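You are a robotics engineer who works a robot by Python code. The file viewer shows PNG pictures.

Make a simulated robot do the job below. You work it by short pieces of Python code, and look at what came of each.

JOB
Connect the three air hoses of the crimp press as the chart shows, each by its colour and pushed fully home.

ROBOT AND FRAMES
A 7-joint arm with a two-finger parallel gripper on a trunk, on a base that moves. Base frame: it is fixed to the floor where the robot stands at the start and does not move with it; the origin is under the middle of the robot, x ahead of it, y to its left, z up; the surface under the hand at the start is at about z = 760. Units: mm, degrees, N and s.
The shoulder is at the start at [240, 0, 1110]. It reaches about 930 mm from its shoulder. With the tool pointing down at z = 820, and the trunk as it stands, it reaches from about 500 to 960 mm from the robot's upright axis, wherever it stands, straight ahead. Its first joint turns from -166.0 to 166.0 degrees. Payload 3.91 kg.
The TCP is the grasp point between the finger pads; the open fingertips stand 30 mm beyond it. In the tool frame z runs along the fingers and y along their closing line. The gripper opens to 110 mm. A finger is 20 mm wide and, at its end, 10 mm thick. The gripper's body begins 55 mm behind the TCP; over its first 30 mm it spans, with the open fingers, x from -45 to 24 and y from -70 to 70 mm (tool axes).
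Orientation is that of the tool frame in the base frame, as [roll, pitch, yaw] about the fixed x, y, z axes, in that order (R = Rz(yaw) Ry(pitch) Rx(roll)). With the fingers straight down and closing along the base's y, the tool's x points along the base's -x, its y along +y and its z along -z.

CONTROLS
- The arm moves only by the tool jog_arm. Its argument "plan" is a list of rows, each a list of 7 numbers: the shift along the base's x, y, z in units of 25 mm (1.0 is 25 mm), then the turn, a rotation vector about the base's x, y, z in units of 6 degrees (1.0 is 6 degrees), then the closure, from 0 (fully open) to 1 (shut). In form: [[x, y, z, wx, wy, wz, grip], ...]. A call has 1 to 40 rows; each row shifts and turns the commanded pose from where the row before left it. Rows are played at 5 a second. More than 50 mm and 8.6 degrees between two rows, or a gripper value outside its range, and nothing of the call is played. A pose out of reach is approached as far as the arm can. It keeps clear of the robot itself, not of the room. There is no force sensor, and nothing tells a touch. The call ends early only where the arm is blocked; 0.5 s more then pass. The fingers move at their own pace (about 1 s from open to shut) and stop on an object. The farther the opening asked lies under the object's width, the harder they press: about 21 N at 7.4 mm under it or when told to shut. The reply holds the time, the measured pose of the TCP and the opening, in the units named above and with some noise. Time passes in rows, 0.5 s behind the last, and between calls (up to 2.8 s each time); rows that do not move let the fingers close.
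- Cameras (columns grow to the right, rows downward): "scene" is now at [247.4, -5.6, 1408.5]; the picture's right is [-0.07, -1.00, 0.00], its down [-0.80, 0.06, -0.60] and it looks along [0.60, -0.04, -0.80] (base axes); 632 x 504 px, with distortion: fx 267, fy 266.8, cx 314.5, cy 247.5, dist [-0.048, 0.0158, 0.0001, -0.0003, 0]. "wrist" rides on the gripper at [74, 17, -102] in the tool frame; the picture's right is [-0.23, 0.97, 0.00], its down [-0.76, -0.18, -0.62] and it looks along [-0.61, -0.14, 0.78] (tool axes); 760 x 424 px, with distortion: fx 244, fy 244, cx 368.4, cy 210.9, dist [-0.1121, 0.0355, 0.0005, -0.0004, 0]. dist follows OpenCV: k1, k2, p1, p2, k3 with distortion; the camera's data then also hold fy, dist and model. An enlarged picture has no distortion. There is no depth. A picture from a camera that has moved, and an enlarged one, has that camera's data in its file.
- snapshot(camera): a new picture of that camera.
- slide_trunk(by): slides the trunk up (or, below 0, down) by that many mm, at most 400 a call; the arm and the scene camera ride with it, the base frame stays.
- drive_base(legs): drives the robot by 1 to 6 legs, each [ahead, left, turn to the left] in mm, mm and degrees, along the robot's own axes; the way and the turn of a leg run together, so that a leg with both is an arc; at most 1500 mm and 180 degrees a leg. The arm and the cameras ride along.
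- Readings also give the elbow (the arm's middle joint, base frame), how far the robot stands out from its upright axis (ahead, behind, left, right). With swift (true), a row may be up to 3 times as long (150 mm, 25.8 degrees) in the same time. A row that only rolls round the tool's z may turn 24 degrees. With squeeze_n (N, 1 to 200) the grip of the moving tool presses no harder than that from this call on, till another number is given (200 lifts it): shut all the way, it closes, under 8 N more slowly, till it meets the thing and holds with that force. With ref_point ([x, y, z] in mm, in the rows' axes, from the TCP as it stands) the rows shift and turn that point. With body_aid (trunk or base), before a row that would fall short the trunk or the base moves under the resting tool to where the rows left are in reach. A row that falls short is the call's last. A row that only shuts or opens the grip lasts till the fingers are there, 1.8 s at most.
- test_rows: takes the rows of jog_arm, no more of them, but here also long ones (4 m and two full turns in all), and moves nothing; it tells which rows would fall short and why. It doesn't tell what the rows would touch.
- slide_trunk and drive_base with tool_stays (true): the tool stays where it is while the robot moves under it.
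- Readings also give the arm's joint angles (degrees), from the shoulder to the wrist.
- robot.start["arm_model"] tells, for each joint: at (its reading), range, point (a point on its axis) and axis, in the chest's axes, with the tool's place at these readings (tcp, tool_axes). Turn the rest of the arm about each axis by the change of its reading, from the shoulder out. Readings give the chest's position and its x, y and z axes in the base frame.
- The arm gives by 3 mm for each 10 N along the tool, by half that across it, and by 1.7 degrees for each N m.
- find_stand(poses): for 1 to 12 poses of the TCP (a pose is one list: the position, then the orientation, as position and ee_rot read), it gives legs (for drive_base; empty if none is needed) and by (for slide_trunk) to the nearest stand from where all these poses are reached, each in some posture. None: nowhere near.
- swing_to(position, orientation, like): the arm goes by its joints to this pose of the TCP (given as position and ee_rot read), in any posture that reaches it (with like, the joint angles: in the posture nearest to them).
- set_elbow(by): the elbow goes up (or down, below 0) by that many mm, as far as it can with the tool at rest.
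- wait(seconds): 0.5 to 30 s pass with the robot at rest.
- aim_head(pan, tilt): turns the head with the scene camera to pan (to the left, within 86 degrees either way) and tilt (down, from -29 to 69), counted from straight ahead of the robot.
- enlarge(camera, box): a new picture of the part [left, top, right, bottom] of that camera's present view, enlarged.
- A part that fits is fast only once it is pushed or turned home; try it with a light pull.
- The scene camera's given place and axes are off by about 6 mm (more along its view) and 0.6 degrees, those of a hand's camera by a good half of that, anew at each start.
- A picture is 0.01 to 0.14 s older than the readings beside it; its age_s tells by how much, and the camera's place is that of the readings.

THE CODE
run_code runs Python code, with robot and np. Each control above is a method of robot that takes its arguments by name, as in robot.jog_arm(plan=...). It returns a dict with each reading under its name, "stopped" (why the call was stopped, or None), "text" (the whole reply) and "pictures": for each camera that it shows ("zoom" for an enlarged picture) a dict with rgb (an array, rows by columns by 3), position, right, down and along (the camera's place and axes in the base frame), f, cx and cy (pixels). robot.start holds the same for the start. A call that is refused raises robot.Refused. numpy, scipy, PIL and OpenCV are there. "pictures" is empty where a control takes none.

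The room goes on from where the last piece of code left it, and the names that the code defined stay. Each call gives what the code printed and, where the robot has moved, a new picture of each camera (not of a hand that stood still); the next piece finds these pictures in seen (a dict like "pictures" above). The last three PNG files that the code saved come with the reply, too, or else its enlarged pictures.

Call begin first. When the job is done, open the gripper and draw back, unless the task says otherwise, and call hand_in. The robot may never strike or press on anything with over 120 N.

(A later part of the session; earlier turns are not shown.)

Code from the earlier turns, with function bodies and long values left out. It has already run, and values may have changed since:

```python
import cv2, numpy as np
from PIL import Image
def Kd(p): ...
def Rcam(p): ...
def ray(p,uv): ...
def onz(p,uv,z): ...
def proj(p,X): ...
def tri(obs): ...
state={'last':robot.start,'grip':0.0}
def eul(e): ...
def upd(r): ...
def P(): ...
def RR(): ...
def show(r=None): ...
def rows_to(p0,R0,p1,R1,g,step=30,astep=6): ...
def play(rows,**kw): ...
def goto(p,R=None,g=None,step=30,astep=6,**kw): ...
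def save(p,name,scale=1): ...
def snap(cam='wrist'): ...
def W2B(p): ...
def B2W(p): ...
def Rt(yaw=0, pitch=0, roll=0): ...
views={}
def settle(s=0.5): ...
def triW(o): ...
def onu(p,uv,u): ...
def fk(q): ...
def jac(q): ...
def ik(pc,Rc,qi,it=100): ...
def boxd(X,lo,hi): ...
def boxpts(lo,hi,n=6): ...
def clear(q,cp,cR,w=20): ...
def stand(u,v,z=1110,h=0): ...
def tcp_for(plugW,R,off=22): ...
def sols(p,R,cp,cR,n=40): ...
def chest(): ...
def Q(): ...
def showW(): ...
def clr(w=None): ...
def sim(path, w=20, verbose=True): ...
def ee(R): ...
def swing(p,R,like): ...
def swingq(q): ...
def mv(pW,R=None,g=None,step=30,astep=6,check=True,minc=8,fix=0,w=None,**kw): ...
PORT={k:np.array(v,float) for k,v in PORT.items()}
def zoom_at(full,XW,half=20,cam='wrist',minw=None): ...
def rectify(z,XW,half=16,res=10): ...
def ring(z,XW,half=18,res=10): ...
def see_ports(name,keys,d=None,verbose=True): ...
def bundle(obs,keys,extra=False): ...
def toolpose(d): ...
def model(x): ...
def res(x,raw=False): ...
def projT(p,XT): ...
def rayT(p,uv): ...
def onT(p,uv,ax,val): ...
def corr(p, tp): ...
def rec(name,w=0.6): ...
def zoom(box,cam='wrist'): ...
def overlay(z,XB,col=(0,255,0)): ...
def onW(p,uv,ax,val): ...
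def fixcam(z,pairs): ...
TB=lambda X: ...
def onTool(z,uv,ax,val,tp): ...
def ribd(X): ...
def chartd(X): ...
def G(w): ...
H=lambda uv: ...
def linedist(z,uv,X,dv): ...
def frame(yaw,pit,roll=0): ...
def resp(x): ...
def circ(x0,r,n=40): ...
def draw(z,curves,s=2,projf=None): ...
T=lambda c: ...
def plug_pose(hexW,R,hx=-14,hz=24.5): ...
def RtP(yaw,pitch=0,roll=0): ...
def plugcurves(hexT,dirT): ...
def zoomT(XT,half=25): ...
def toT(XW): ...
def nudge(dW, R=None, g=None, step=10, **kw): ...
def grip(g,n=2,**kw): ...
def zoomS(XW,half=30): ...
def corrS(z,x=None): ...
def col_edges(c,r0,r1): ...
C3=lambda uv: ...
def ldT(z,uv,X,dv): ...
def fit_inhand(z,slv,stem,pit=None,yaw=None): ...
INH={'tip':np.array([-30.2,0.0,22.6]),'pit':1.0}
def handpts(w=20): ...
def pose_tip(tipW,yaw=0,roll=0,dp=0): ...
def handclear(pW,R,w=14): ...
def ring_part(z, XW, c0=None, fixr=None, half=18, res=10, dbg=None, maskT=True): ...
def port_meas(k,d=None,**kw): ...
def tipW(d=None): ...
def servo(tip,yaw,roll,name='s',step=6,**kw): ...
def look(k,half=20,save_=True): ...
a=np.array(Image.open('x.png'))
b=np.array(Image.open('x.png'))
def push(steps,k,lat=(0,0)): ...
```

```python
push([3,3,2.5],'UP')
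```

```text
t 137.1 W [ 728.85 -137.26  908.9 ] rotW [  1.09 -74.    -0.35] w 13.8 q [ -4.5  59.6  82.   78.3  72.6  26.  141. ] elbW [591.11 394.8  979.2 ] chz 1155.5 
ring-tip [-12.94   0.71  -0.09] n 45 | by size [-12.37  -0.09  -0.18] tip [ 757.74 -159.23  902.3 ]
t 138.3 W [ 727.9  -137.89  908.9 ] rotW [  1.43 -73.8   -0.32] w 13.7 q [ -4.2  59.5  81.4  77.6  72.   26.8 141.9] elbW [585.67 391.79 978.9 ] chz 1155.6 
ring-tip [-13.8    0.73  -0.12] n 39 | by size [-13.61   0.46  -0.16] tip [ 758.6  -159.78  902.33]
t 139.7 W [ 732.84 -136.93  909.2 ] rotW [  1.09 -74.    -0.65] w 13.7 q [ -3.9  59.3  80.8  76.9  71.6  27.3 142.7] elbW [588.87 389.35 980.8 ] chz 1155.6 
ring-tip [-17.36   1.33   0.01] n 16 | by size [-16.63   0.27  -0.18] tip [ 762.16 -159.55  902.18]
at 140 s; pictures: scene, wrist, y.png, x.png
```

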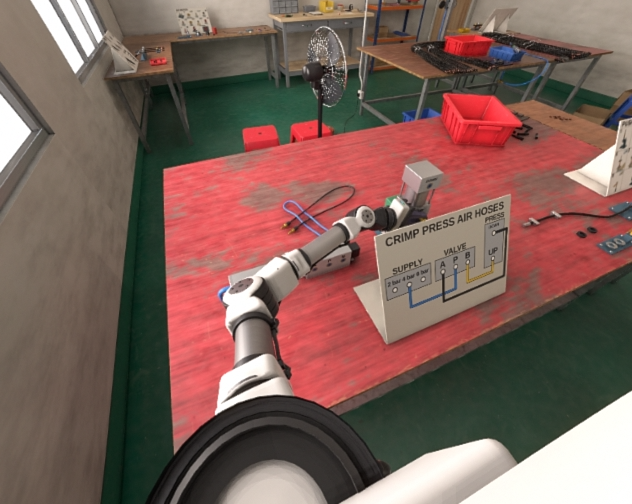

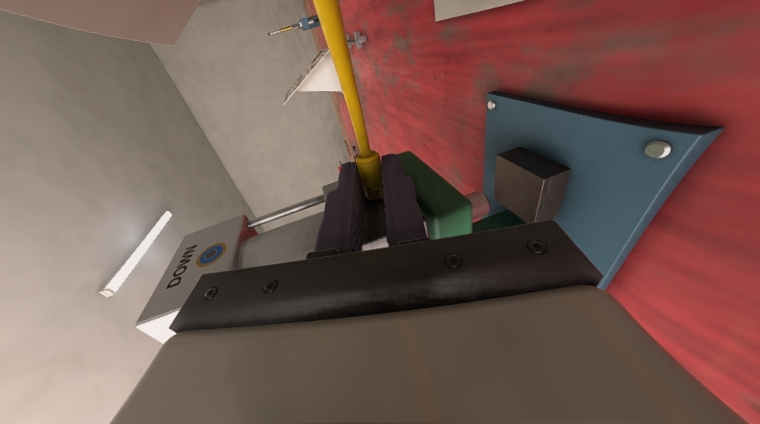

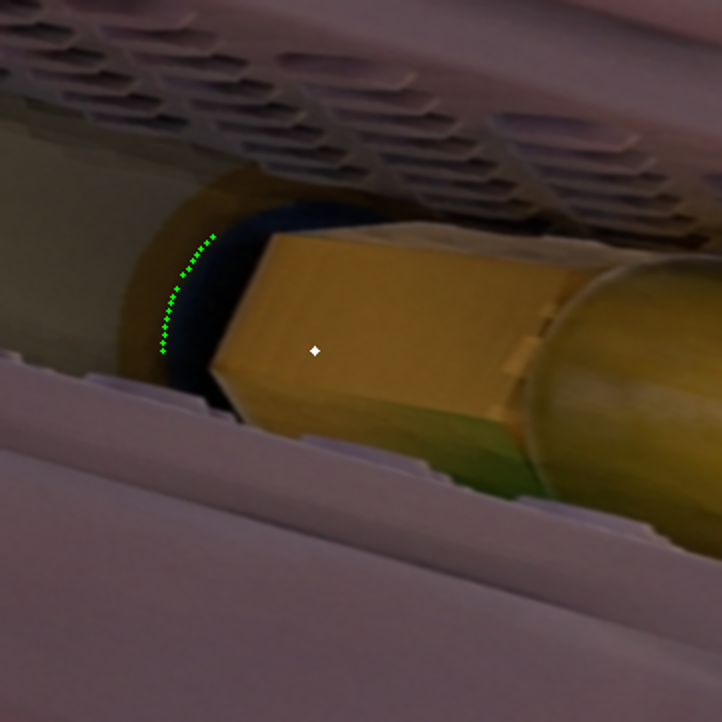

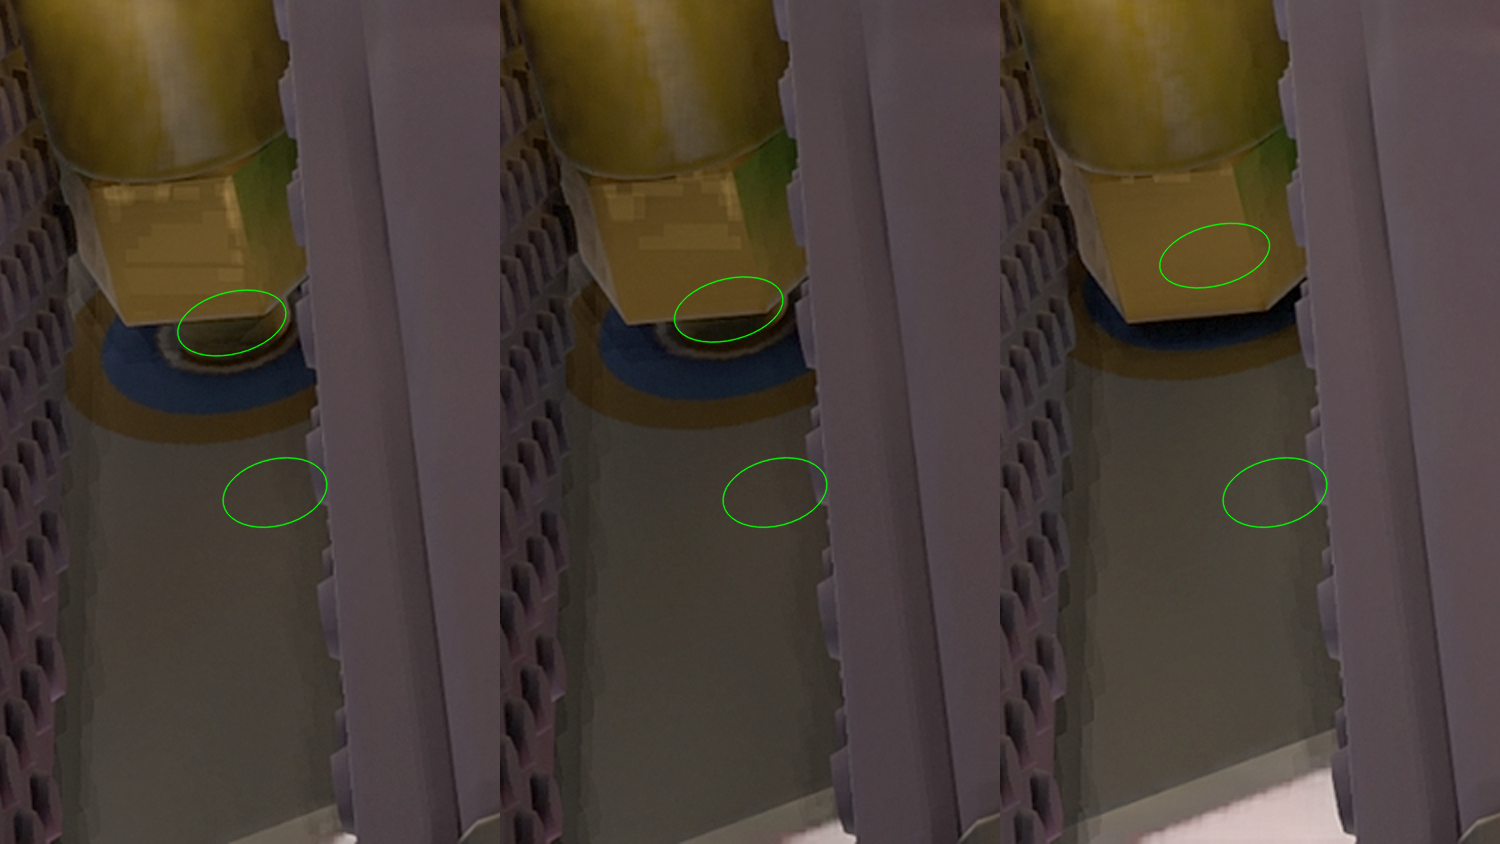

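```python
print(state['last']['robot x, y, heading'],state['last']['chest position'],state['last']['chest axes'])
push([1.5,1.5],'UP')
print(state['last']['robot x, y, heading'],state['last']['chest position'],state['last']['chest axes'])
```

```text
[155.9, 371.3, -17.6] [290.8, 330.8, 1155.6] [[0.9514, -0.3079, 0.0008], [0.3079, 0.9514, -0.0003], [-0.0007, 0.0005, 1.0]]
t 140.8 W [ 732.94 -136.9   909.2 ] rotW [  2.16 -73.89   0.28] w 13.7 q [ -3.8  59.2  80.6  76.7  71.4  27.6 143. ] elbW [589.53 386.63 973.9 ] chz 1155.6 
no ring; tip [ 762.13 -159.4   901.98]
t 141.7 W [ 733.03 -136.87  909.2 ] rotW [  2.52 -73.89   0.52] w 13.7 q [ -3.7  59.2  80.5  76.6  71.2  27.8 143.2] elbW [590.45 387.03 974.1 ] chz 1155.6 
no ring; tip [ 761.9  -159.57  902.04]
[155.8, 371.3, -17.6] [290.6, 331.0, 1155.6] [[0.9514, -0.3079, 0.0011], [0.3079, 0.9514, -0.0004], [-0.0009, 0.0007, 1.0]]
at 142 s; pictures: scene, wrist, x.png
```

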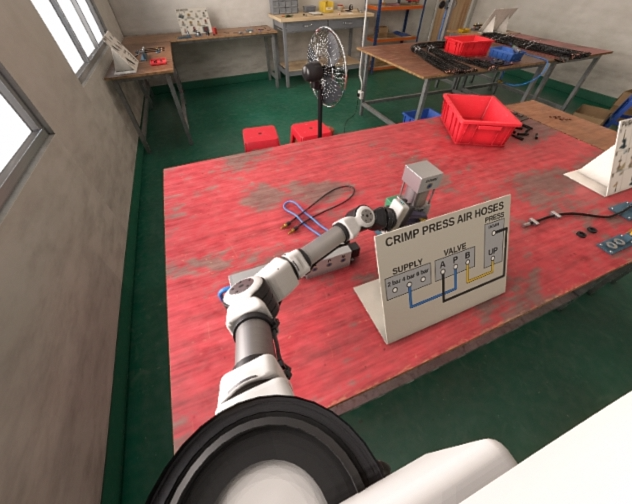

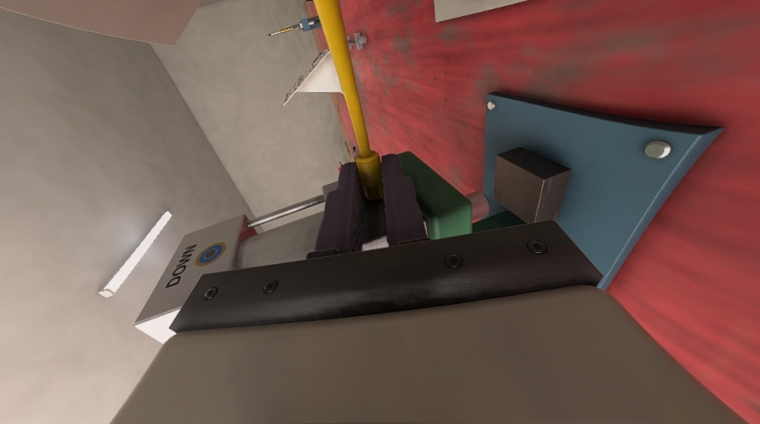

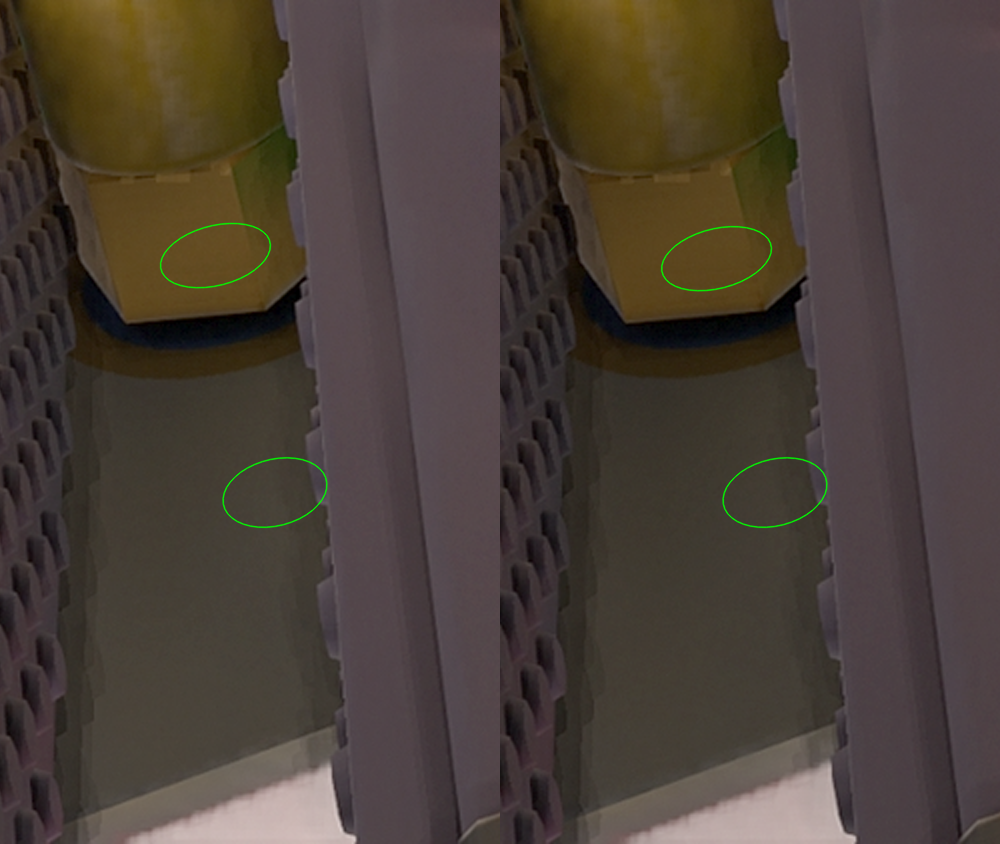

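```python
push([-4,-3,-3],'UP')
print(state['last']['chest axes'])
```

```text
t 143.0 W [ 732.97 -136.99  909.2 ] rotW [  2.18 -73.99   0.49] w 13.7 q [ -3.9  59.4  80.9  76.9  71.6  27.2 142.5] elbW [591.28 390.65 973.4 ] chz 1155.5 
no ring; tip [ 762.16 -159.41  901.89]
t 144.2 W [ 732.74 -136.96  909.2 ] rotW [  1.81 -73.99   0.44] w 13.7 q [ -4.1  59.4  81.2  77.3  72.   26.6 141.9] elbW [589.26 391.06 977.3 ] chz 1155.5 
no ring; tip [ 762.59 -159.58  901.95]
t 145.5 W [ 732.55 -137.02  909.1 ] rotW [  1.1  -74.2    0.26] w 13.7 q [ -4.3  59.6  81.8  77.8  72.8  25.7 140.9] elbW [589.81 391.97 980.2 ] chz 1155.1 
no ring; tip [ 761.86 -159.13  901.54]
[[0.9514, -0.3078, -0.0001], [0.3078, 0.9514, 0.0002], [0.0, -0.0002, 1.0]]
at 145 s; pictures: scene, wrist, x.png
```

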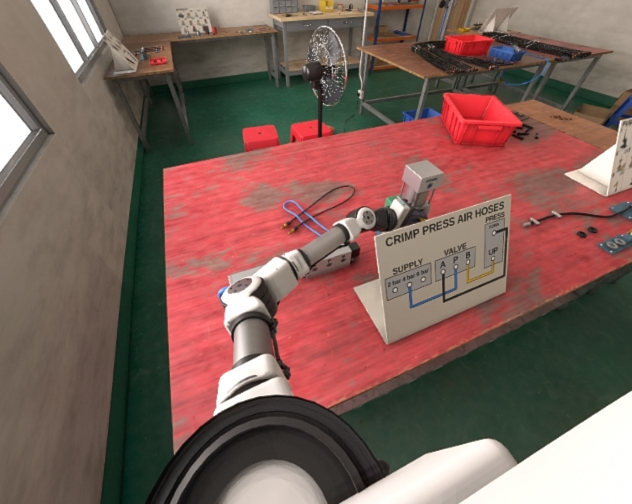

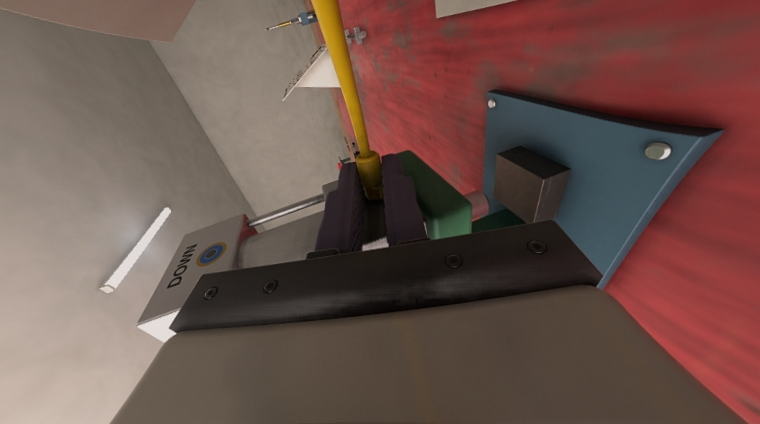

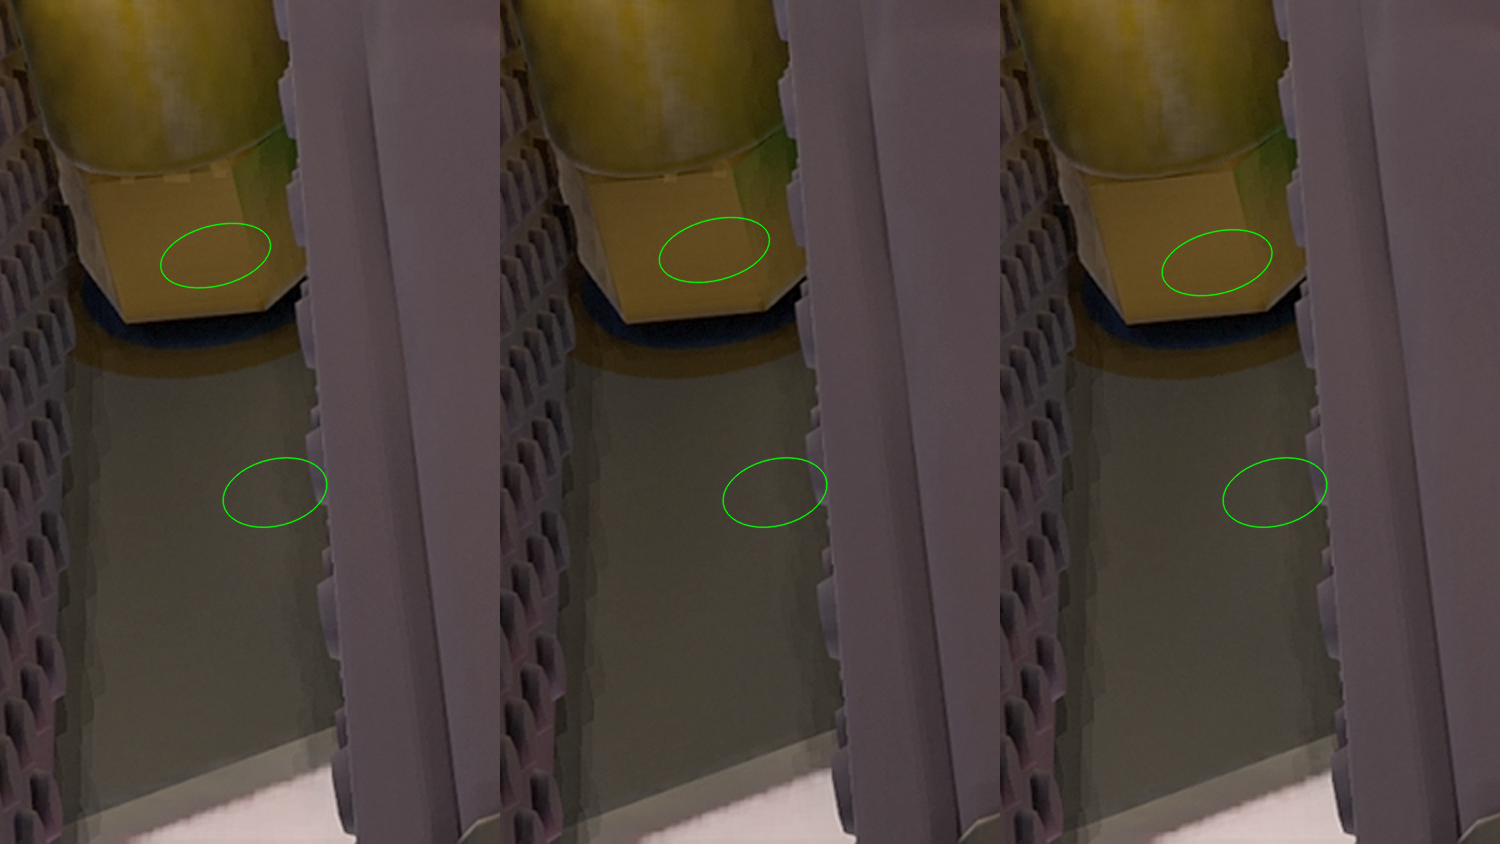

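```python
def load():
    cp,cR=chest();p,Rm,_,_=fk(Q());return 'tilt',np.round(B2W(cR[:,2])[:2]*1e4,1),'fk-pos',B2W(cR@p+cp-P())
print(load())
nudge([-4,0,0],step=1.5);rec('s');showW();print(load());look('UP');a=np.array(Image.open('x.png'))[:,100:600]
nudge([4,0,0],step=1.5);rec('s');showW();print(load());look('UP');b=np.array(Image.open('x.png'))[:,100:600]
Image.fromarray(np.hstack([a,b])).save('x.png')
```

```text
('tilt', array([ 0.6, -1.9]), 'fk-pos', array([-0.39, -0.02, -1.8 ]))
t 146.7 W [ 732.24 -136.7   909.1 ] rotW [  0.37 -74.2   -0.05] w 13.7 q [ -4.6  59.8  82.3  78.4  73.4  24.8 140.1] elbW [591.95 393.49 978.2 ] chz 1155.1 
('tilt', array([ 5. , -2.6]), 'fk-pos', array([-0.15, -0.18, -0.65]))
no ring; tip [ 761.87 -159.08  902.09]
t 148.2 W [ 732.4  -136.54  909.2 ] rotW [  0.37 -74.2   -0.35] w 13.7 q [ -4.5  59.7  81.9  78.   73.   25.5 140.8] elbW [588.42 392.05 982.9 ] chz 1155.1 
('tilt', array([ 1.3, -0.6]), 'fk-pos', array([ 0.87,  0.49, -0.79]))
no ring; tip [ 762.31 -158.49  902.5 ]
at 148 s; pictures: scene, wrist, x.png
```

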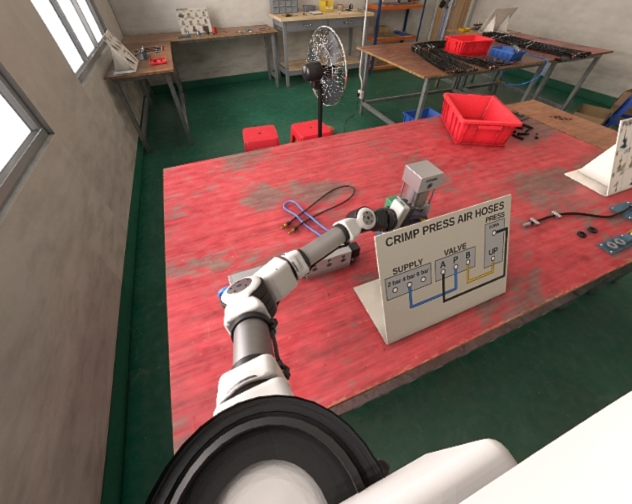

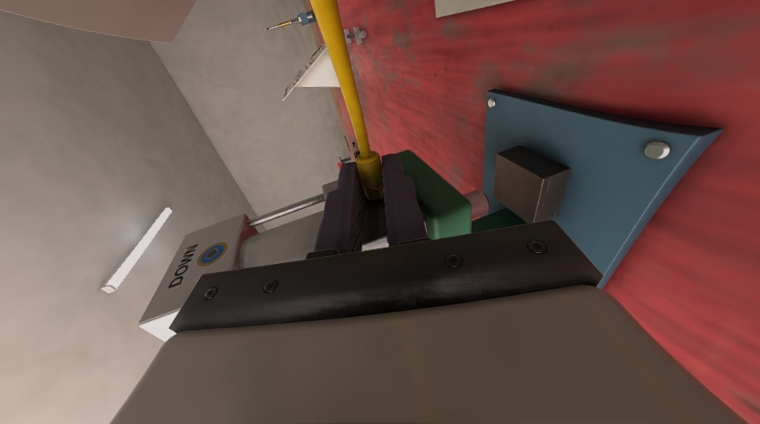

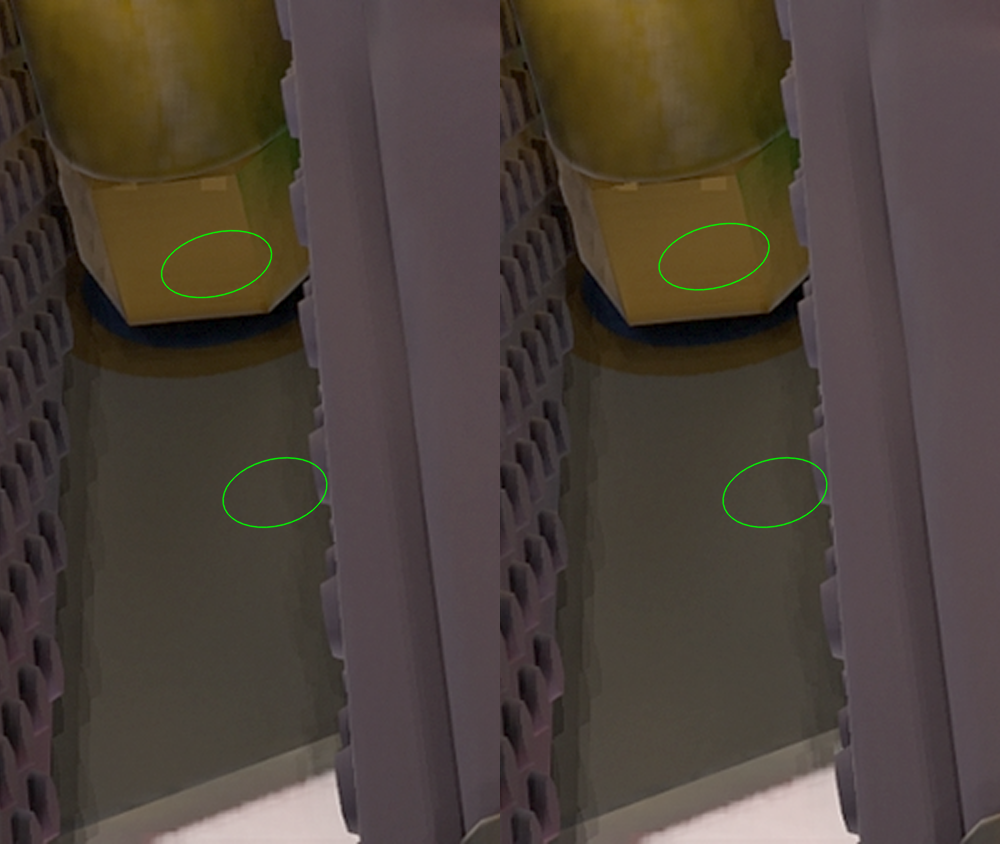

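```python
INH_Y1=dict(INH);INH['tip']=None
grip(G(28),3);rec('s');showW()
back=B2W(RR().apply([0,0,-1]))
sim([(P()+W2B(back*35+[-3,0,0]),RR())],28)
nudge(back*35+[-3,0,0],step=6);d=rec('u5');showW();print(clr())
save(d['full'],'x.png',2)
z=zoom_at(d['full'],PORT['UP']-[10,0,0],20);save(z,'y.png',1.5)
```

```text
t 150.0 W [ 729.74 -136.77  913.1 ] rotW [  0.  -74.3  -0.8] w 26.1 q [ -4.5  59.9  81.9  78.3  73.1  25.3 140.6] elbW [589.66 395.38 978.5 ] chz 1155.5 
sim ok True {'upper': ('supply', 156), 'fore': ('chart', 49), 'wrist': ('chart', 63), 'body': ('press', 34), 'cam': ('rib', 22), 'fing': ('press', 7)} q [-10.98  60.65  84.88  85.19  74.77  25.44 137.11]
t 152.3 W [ 727.54 -101.45  919.5 ] rotW [  0.  -74.1  -0.8] w 27.7 q [-11.   60.3  84.8  84.9  74.8  25.7 137.4] elbW [589.26 430.33 977.4 ] chz 1155.4 
{'upper': ('supply', 156), 'fore': ('chart', 54), 'wrist': ('chart', 66), 'body': ('valve', 51), 'cam': ('rib', 24), 'fing': ('press', 7)}
at 152 s; pictures: scene, wrist, x.png, y.png
```

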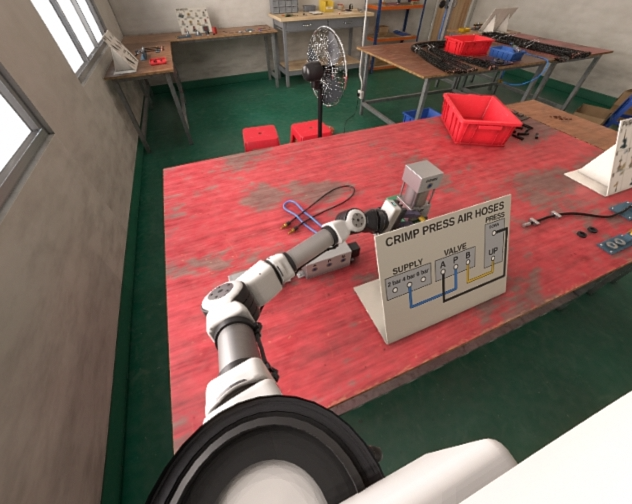

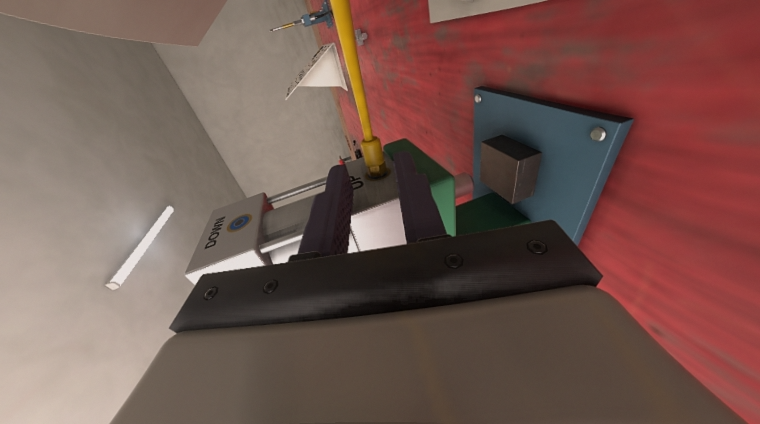

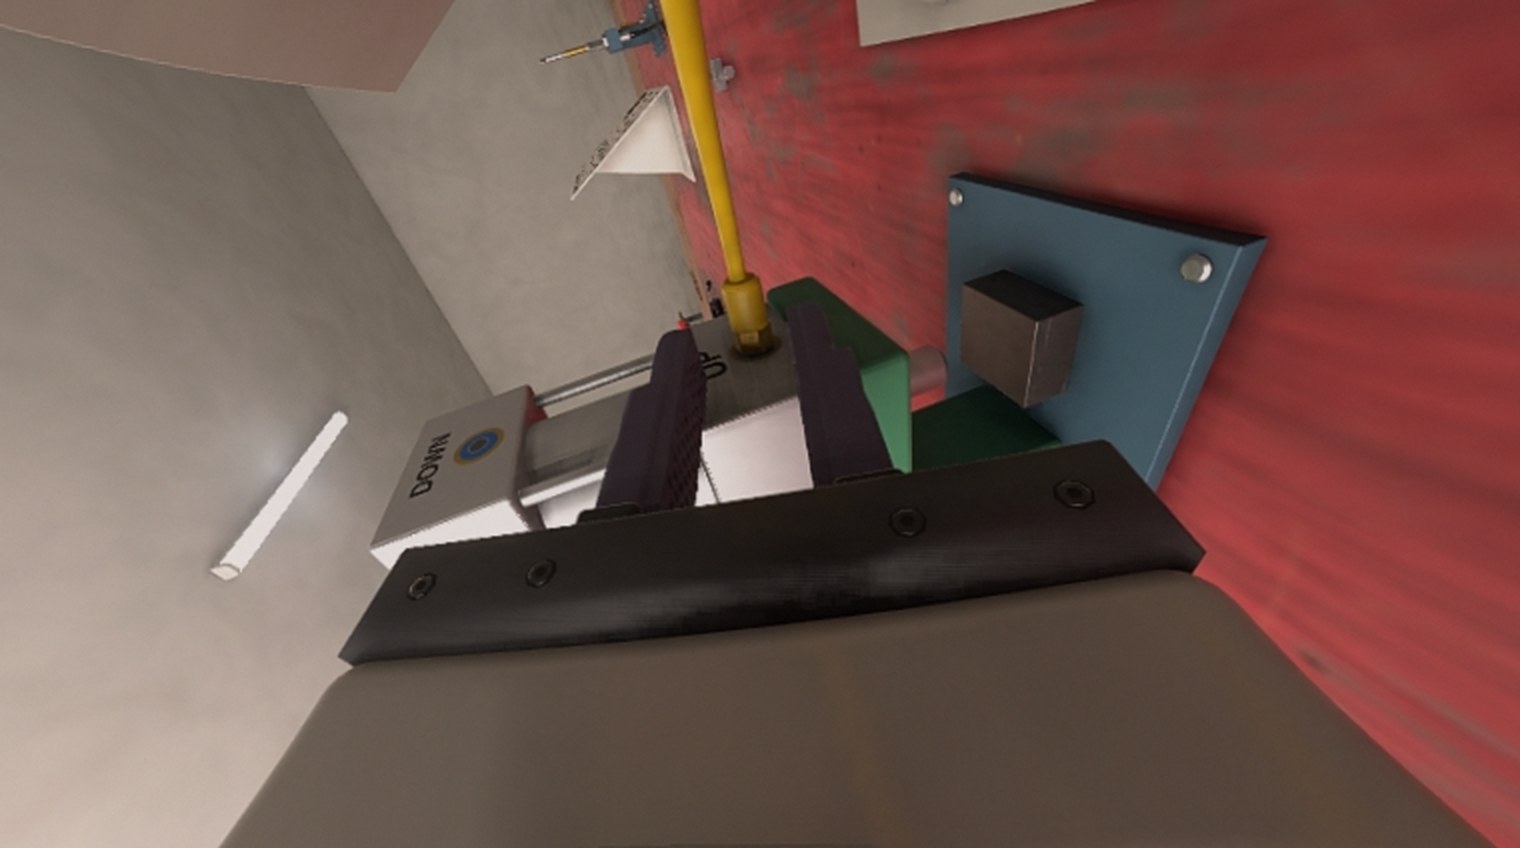

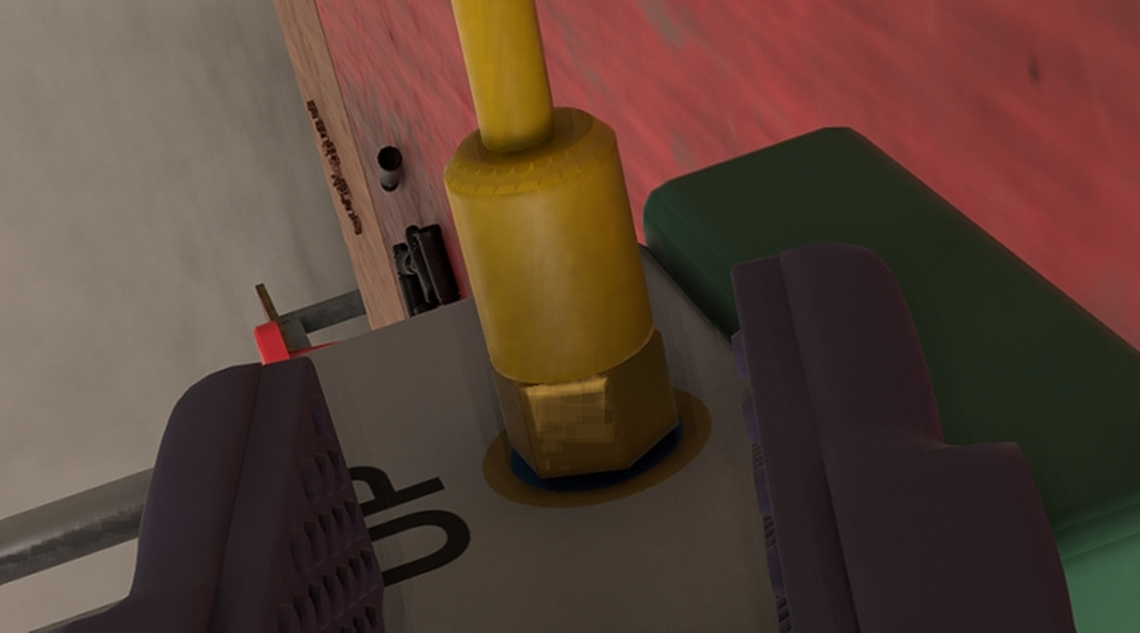

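```python
mv([735,-40,930],Rt(-4,0,-74),step=10,minc=5);d=rec('u6');showW();save(d['full'],'x.png',1)
mv([750,120,950],Rt(-10,0,-70),step=15);d=rec('u7');showW();save(d['full'],'y.png',1)
mv([690,140,940],Rt(-30,0,-55),step=15);d=rec('u8');showW();save(d['full'],'z.png',2)
```

```text
t 154.7 W [736.74 -41.78 927.8 ] rotW [  0.37 -74.1   -3.65] w 27.7 q [-19.6  58.   83.   89.2  70.5  34.8 144.3] elbW [578.13 473.18 967.3 ] chz 1155.4 
t 157.8 W [750.29 119.48 950.  ] rotW [ -0.59 -70.1  -10.55] w 27.7 q [-39.3  59.6  82.5  96.1  62.2  55.5 152.5] elbW [540.58 572.46 979.6 ] chz 1155.5 
t 159.8 W [688.53 139.46 939.9 ] rotW [  0.52 -54.8  -29.87] w 27.7 q [-37.2  68.9  86.1  99.   61.5  70.6 156. ] elbW [ 567.37  576.02 1033.4 ] chz 1155.9
at 160 s; pictures: scene, wrist, x.png, y.png, z.png
```

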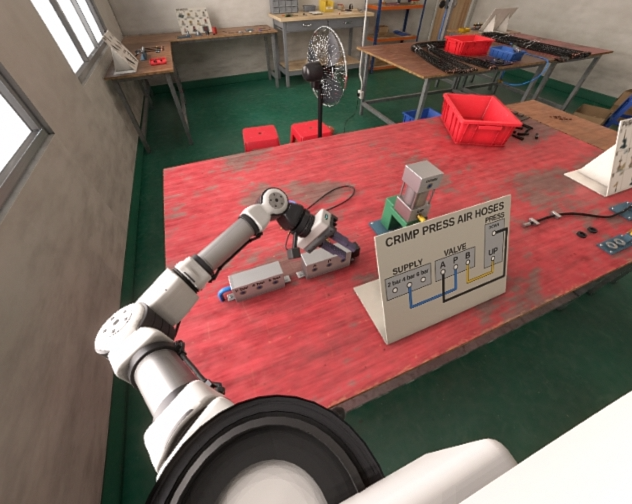

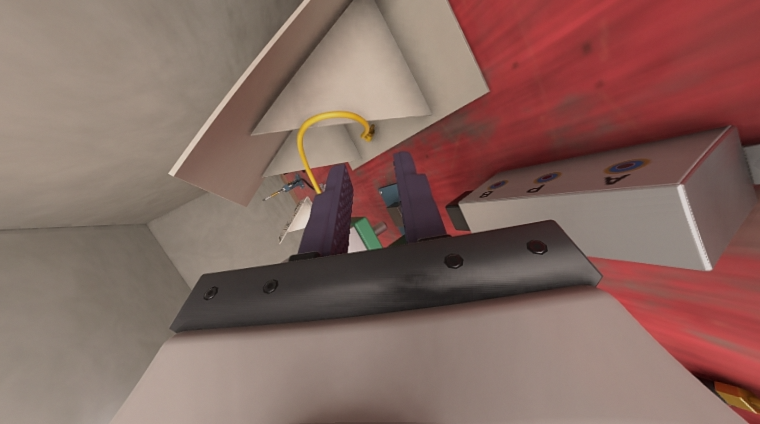

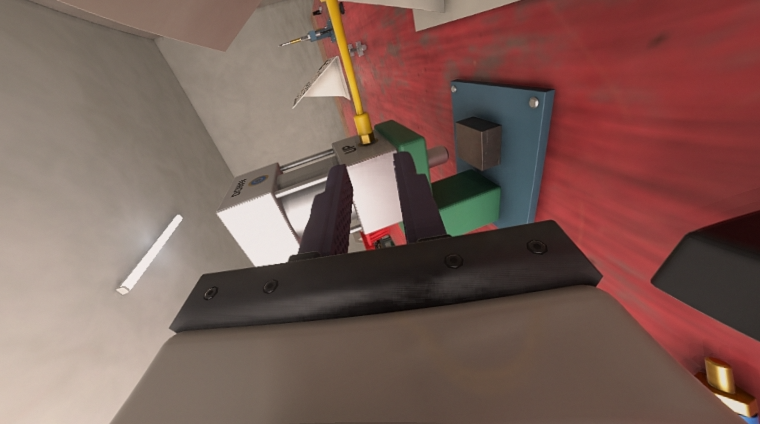

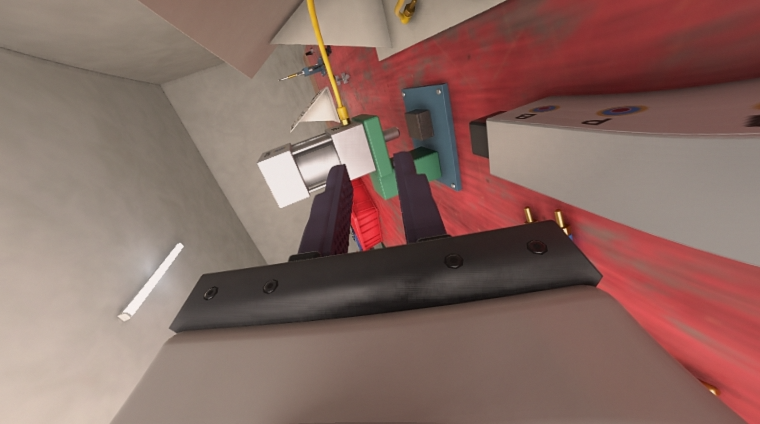

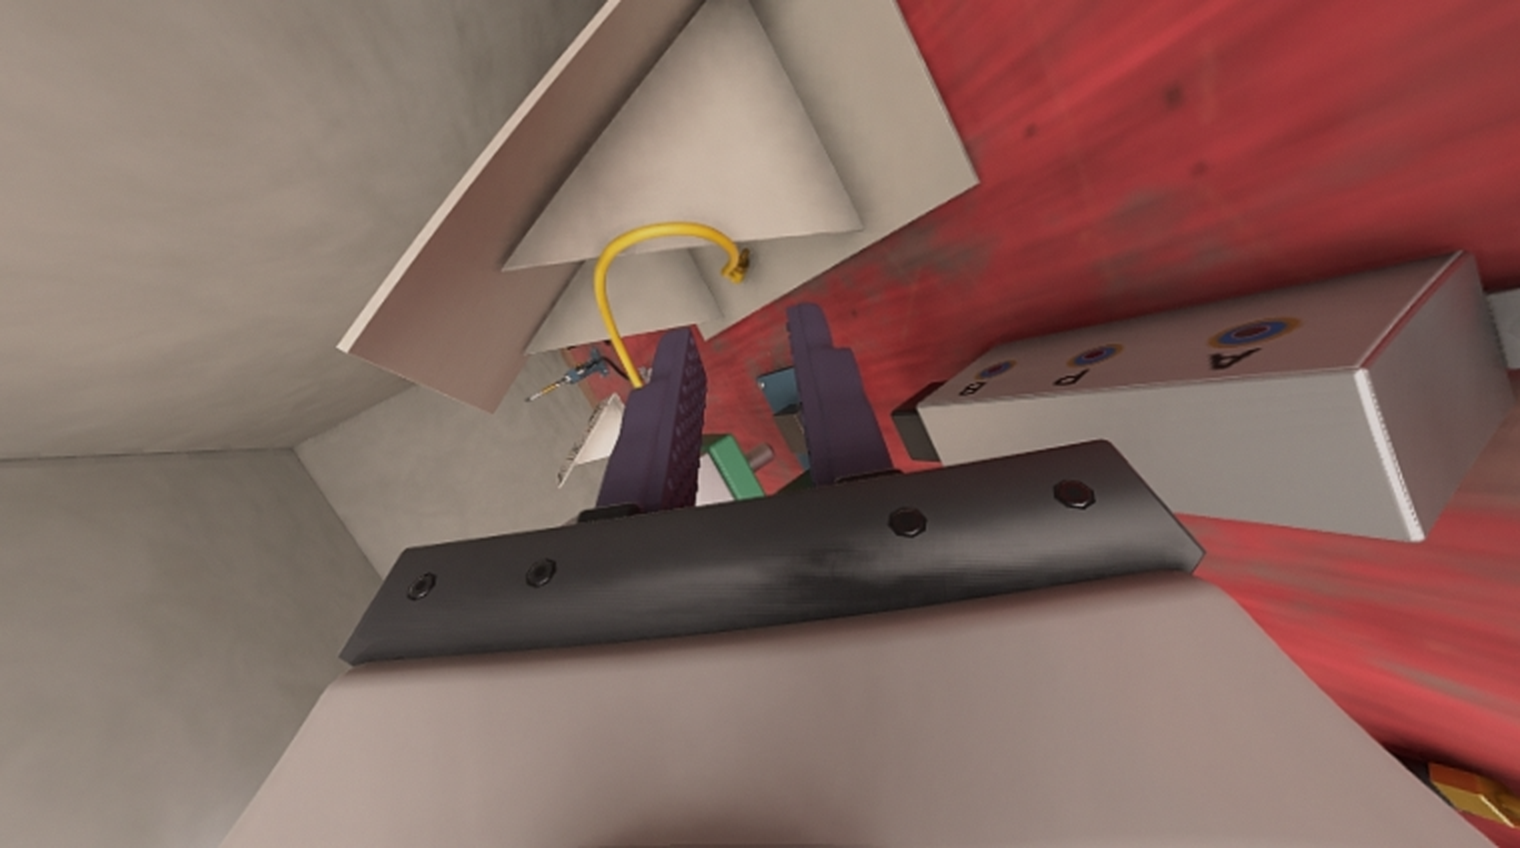

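```python
za=zoom([270,90,420,200]);views['u8']['zz']=za
for cand in [([760,40,950],Rt(-55,0,-50)),([760,40,950],Rt(-50,0,-45)),([760,40,950],Rt(-45,-10,-50)),([760,40,950],Rt(-45,0,-50))]:
    ok,wst,q=sim([(W2B(cand[0]),cand[1])],28)
    if ok and q[6]<170: break
mv(*cand,step=15);d=rec('u9');showW()
zb=zoom_at(d['full'],np.array([630,-60,830]),110)
save(za,'x.png',2);save(zb,'y.png',2)
```

```text
sim ok False {'upper': ('supply', 185), 'fore': ('chart', 145), 'wrist': ('chart', 117), 'body': ('chart', 73), 'cam': ('chart', 135), 'fing': ('valve', 78)} q [  2.    67.57  56.04  53.2   77.53 104.71 172.  ]
sim ok False {'upper': ('supply', 208), 'fore': ('chart', 161), 'wrist': ('chart', 116), 'body': ('chart', 71), 'cam': ('chart', 127), 'fing': ('valve', 77)} q [ -4.87  74.63  73.84  60.75  66.39  92.35 172.  ]
sim ok False {'upper': ('supply', 204), 'fore': ('chart', 150), 'wrist': ('chart', 117), 'body': ('chart', 73), 'cam': ('chart', 133), 'fing': ('valve', 77)} q [  1.27  73.05  67.53  49.53  66.56 102.25 172.  ]
sim ok False {'upper': ('supply', 204), 'fore': ('supply', 168), 'wrist': ('chart', 116), 'body': ('chart', 72), 'cam': ('chart', 126), 'fing': ('valve', 78)} q [ -8.07  75.35  78.37  62.9   58.82  86.11 172.  ]
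Traceback (most recent call last):
  File "code54", line 6, in <module>
    mv(*cand,step=15);d=rec('u9');showW()
    ~~^^^^^^^^^^^^^^^
  File "code21", line 8, in mv
    if bad or not ok: raise RuntimeError(f'unsafe {ok} {bad} {q}')
                      ^^^^^^^^^^^^^^^^^^^^^^^^^^^^^^^^^^^^^^^^^^^^
RuntimeError: unsafe False {} [ -8.07  75.35  78.37  62.9   58.82  86.11 172.  ]
at 160 s; pictures: 337_zoom.png
```

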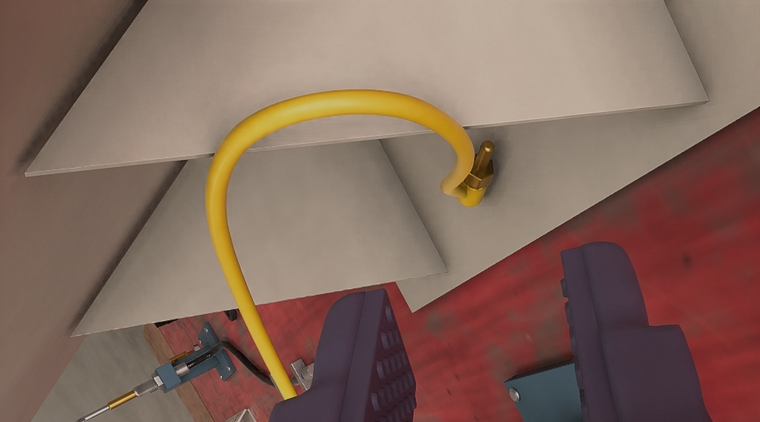

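```python
mv([760,220,970],Rt(0,0,0),step=20);mv([760,220,970],Rt(100,0,0),astep=8);mv([760,220,970],Rt(200,0,0),astep=8);showW()
mv([745,10,930],Rt(205,0,0),step=20);d=rec('u9');showW();print(clr())
zb=zoom_at(d['full'],np.array([630,-60,830]),110)
save(zb,'y.png',2)
```

```text
t 168.7 W [758.72 220.81 971.6 ] rotW [   0.3    0.3 -160.2] w 27.7 q [-27.7 109.8 103.9 100.3  72.5  73.3 -87.5] elbW [ 594.12  529.99 1265.7 ] chz 1154.3 
t 171.9 W [745.82   9.76 928.2 ] rotW [  -0.3   -0.4 -155.2] w 27.7 q [   4.7  101.6  108.8   74.7   73.    75.6 -100.1] elbW [ 626.18  340.2  1217.3 ] chz 1154.3 
{'upper': ('chart', 252), 'fore': ('press', 104), 'wrist': ('chart', 74), 'body': ('press', 49), 'cam': ('press', 123), 'fing': ('valve', 68)}
at 172 s; pictures: scene, wrist, y.png
```

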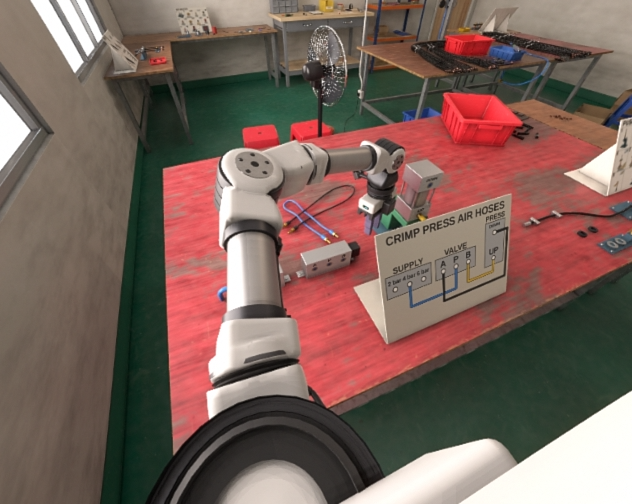

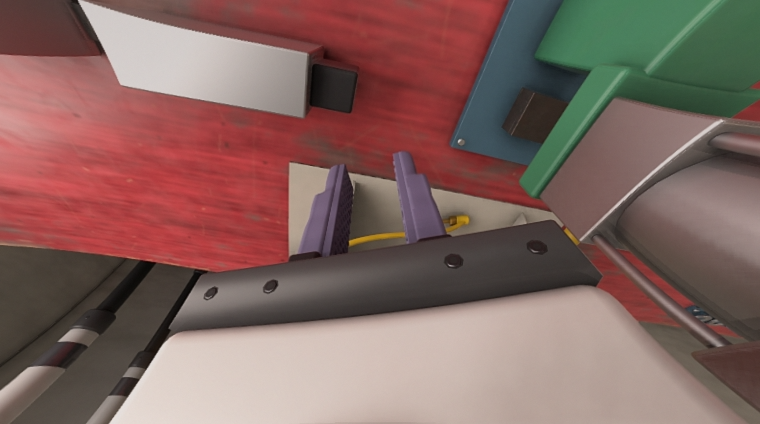

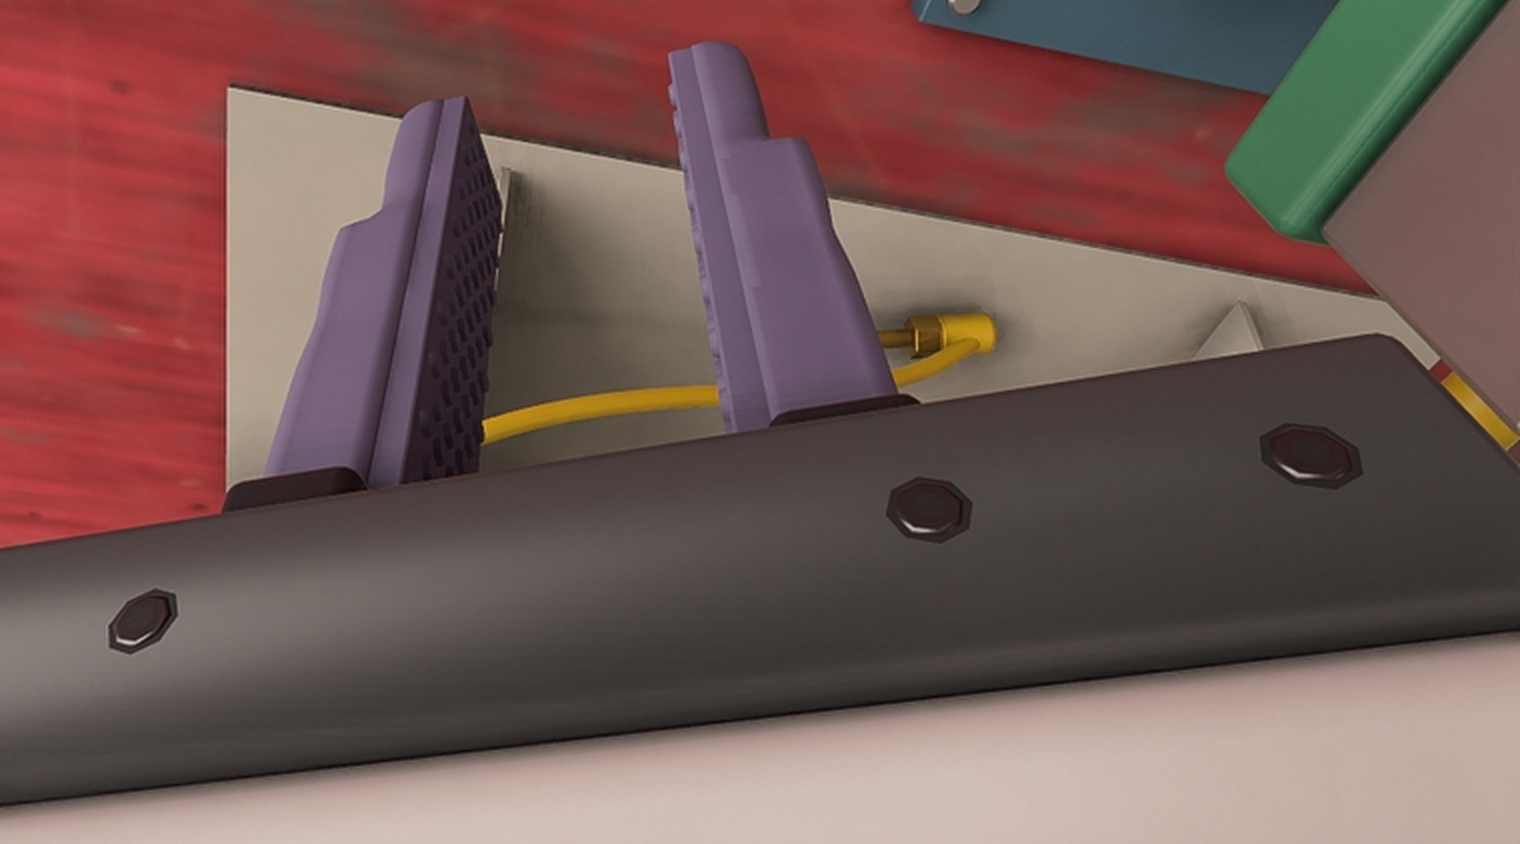

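```python
mv([760,30,900],Rt(200,35,0),step=15,g=G(70),w=70);d=rec('u10');showW();print(clr())
zb=zoom_at(d['full'],np.array([630,-50,830]),110)
save(zb,'y.png',2)
zc_=zoom_at(d['full'],np.array([625,-110,770]),25);save(zc_,'z.png',1.5)
```

```text
t 174.2 W [759.51  29.6  901.3 ] rotW [ -34.8     0.16 -159.49] w 70.3 q [  5.2  86.2  98.8  48.2  53.5  91.5 -71.6] elbW [ 627.61  335.41 1125.5 ] chz 1154.3 
{'upper': ('chart', 201), 'fore': ('chart', 125), 'wrist': ('valve', 119), 'body': ('press', 82), 'cam': ('valve', 123), 'fing': ('valve', 40)}
at 174 s; pictures: scene, wrist, y.png, z.png
```

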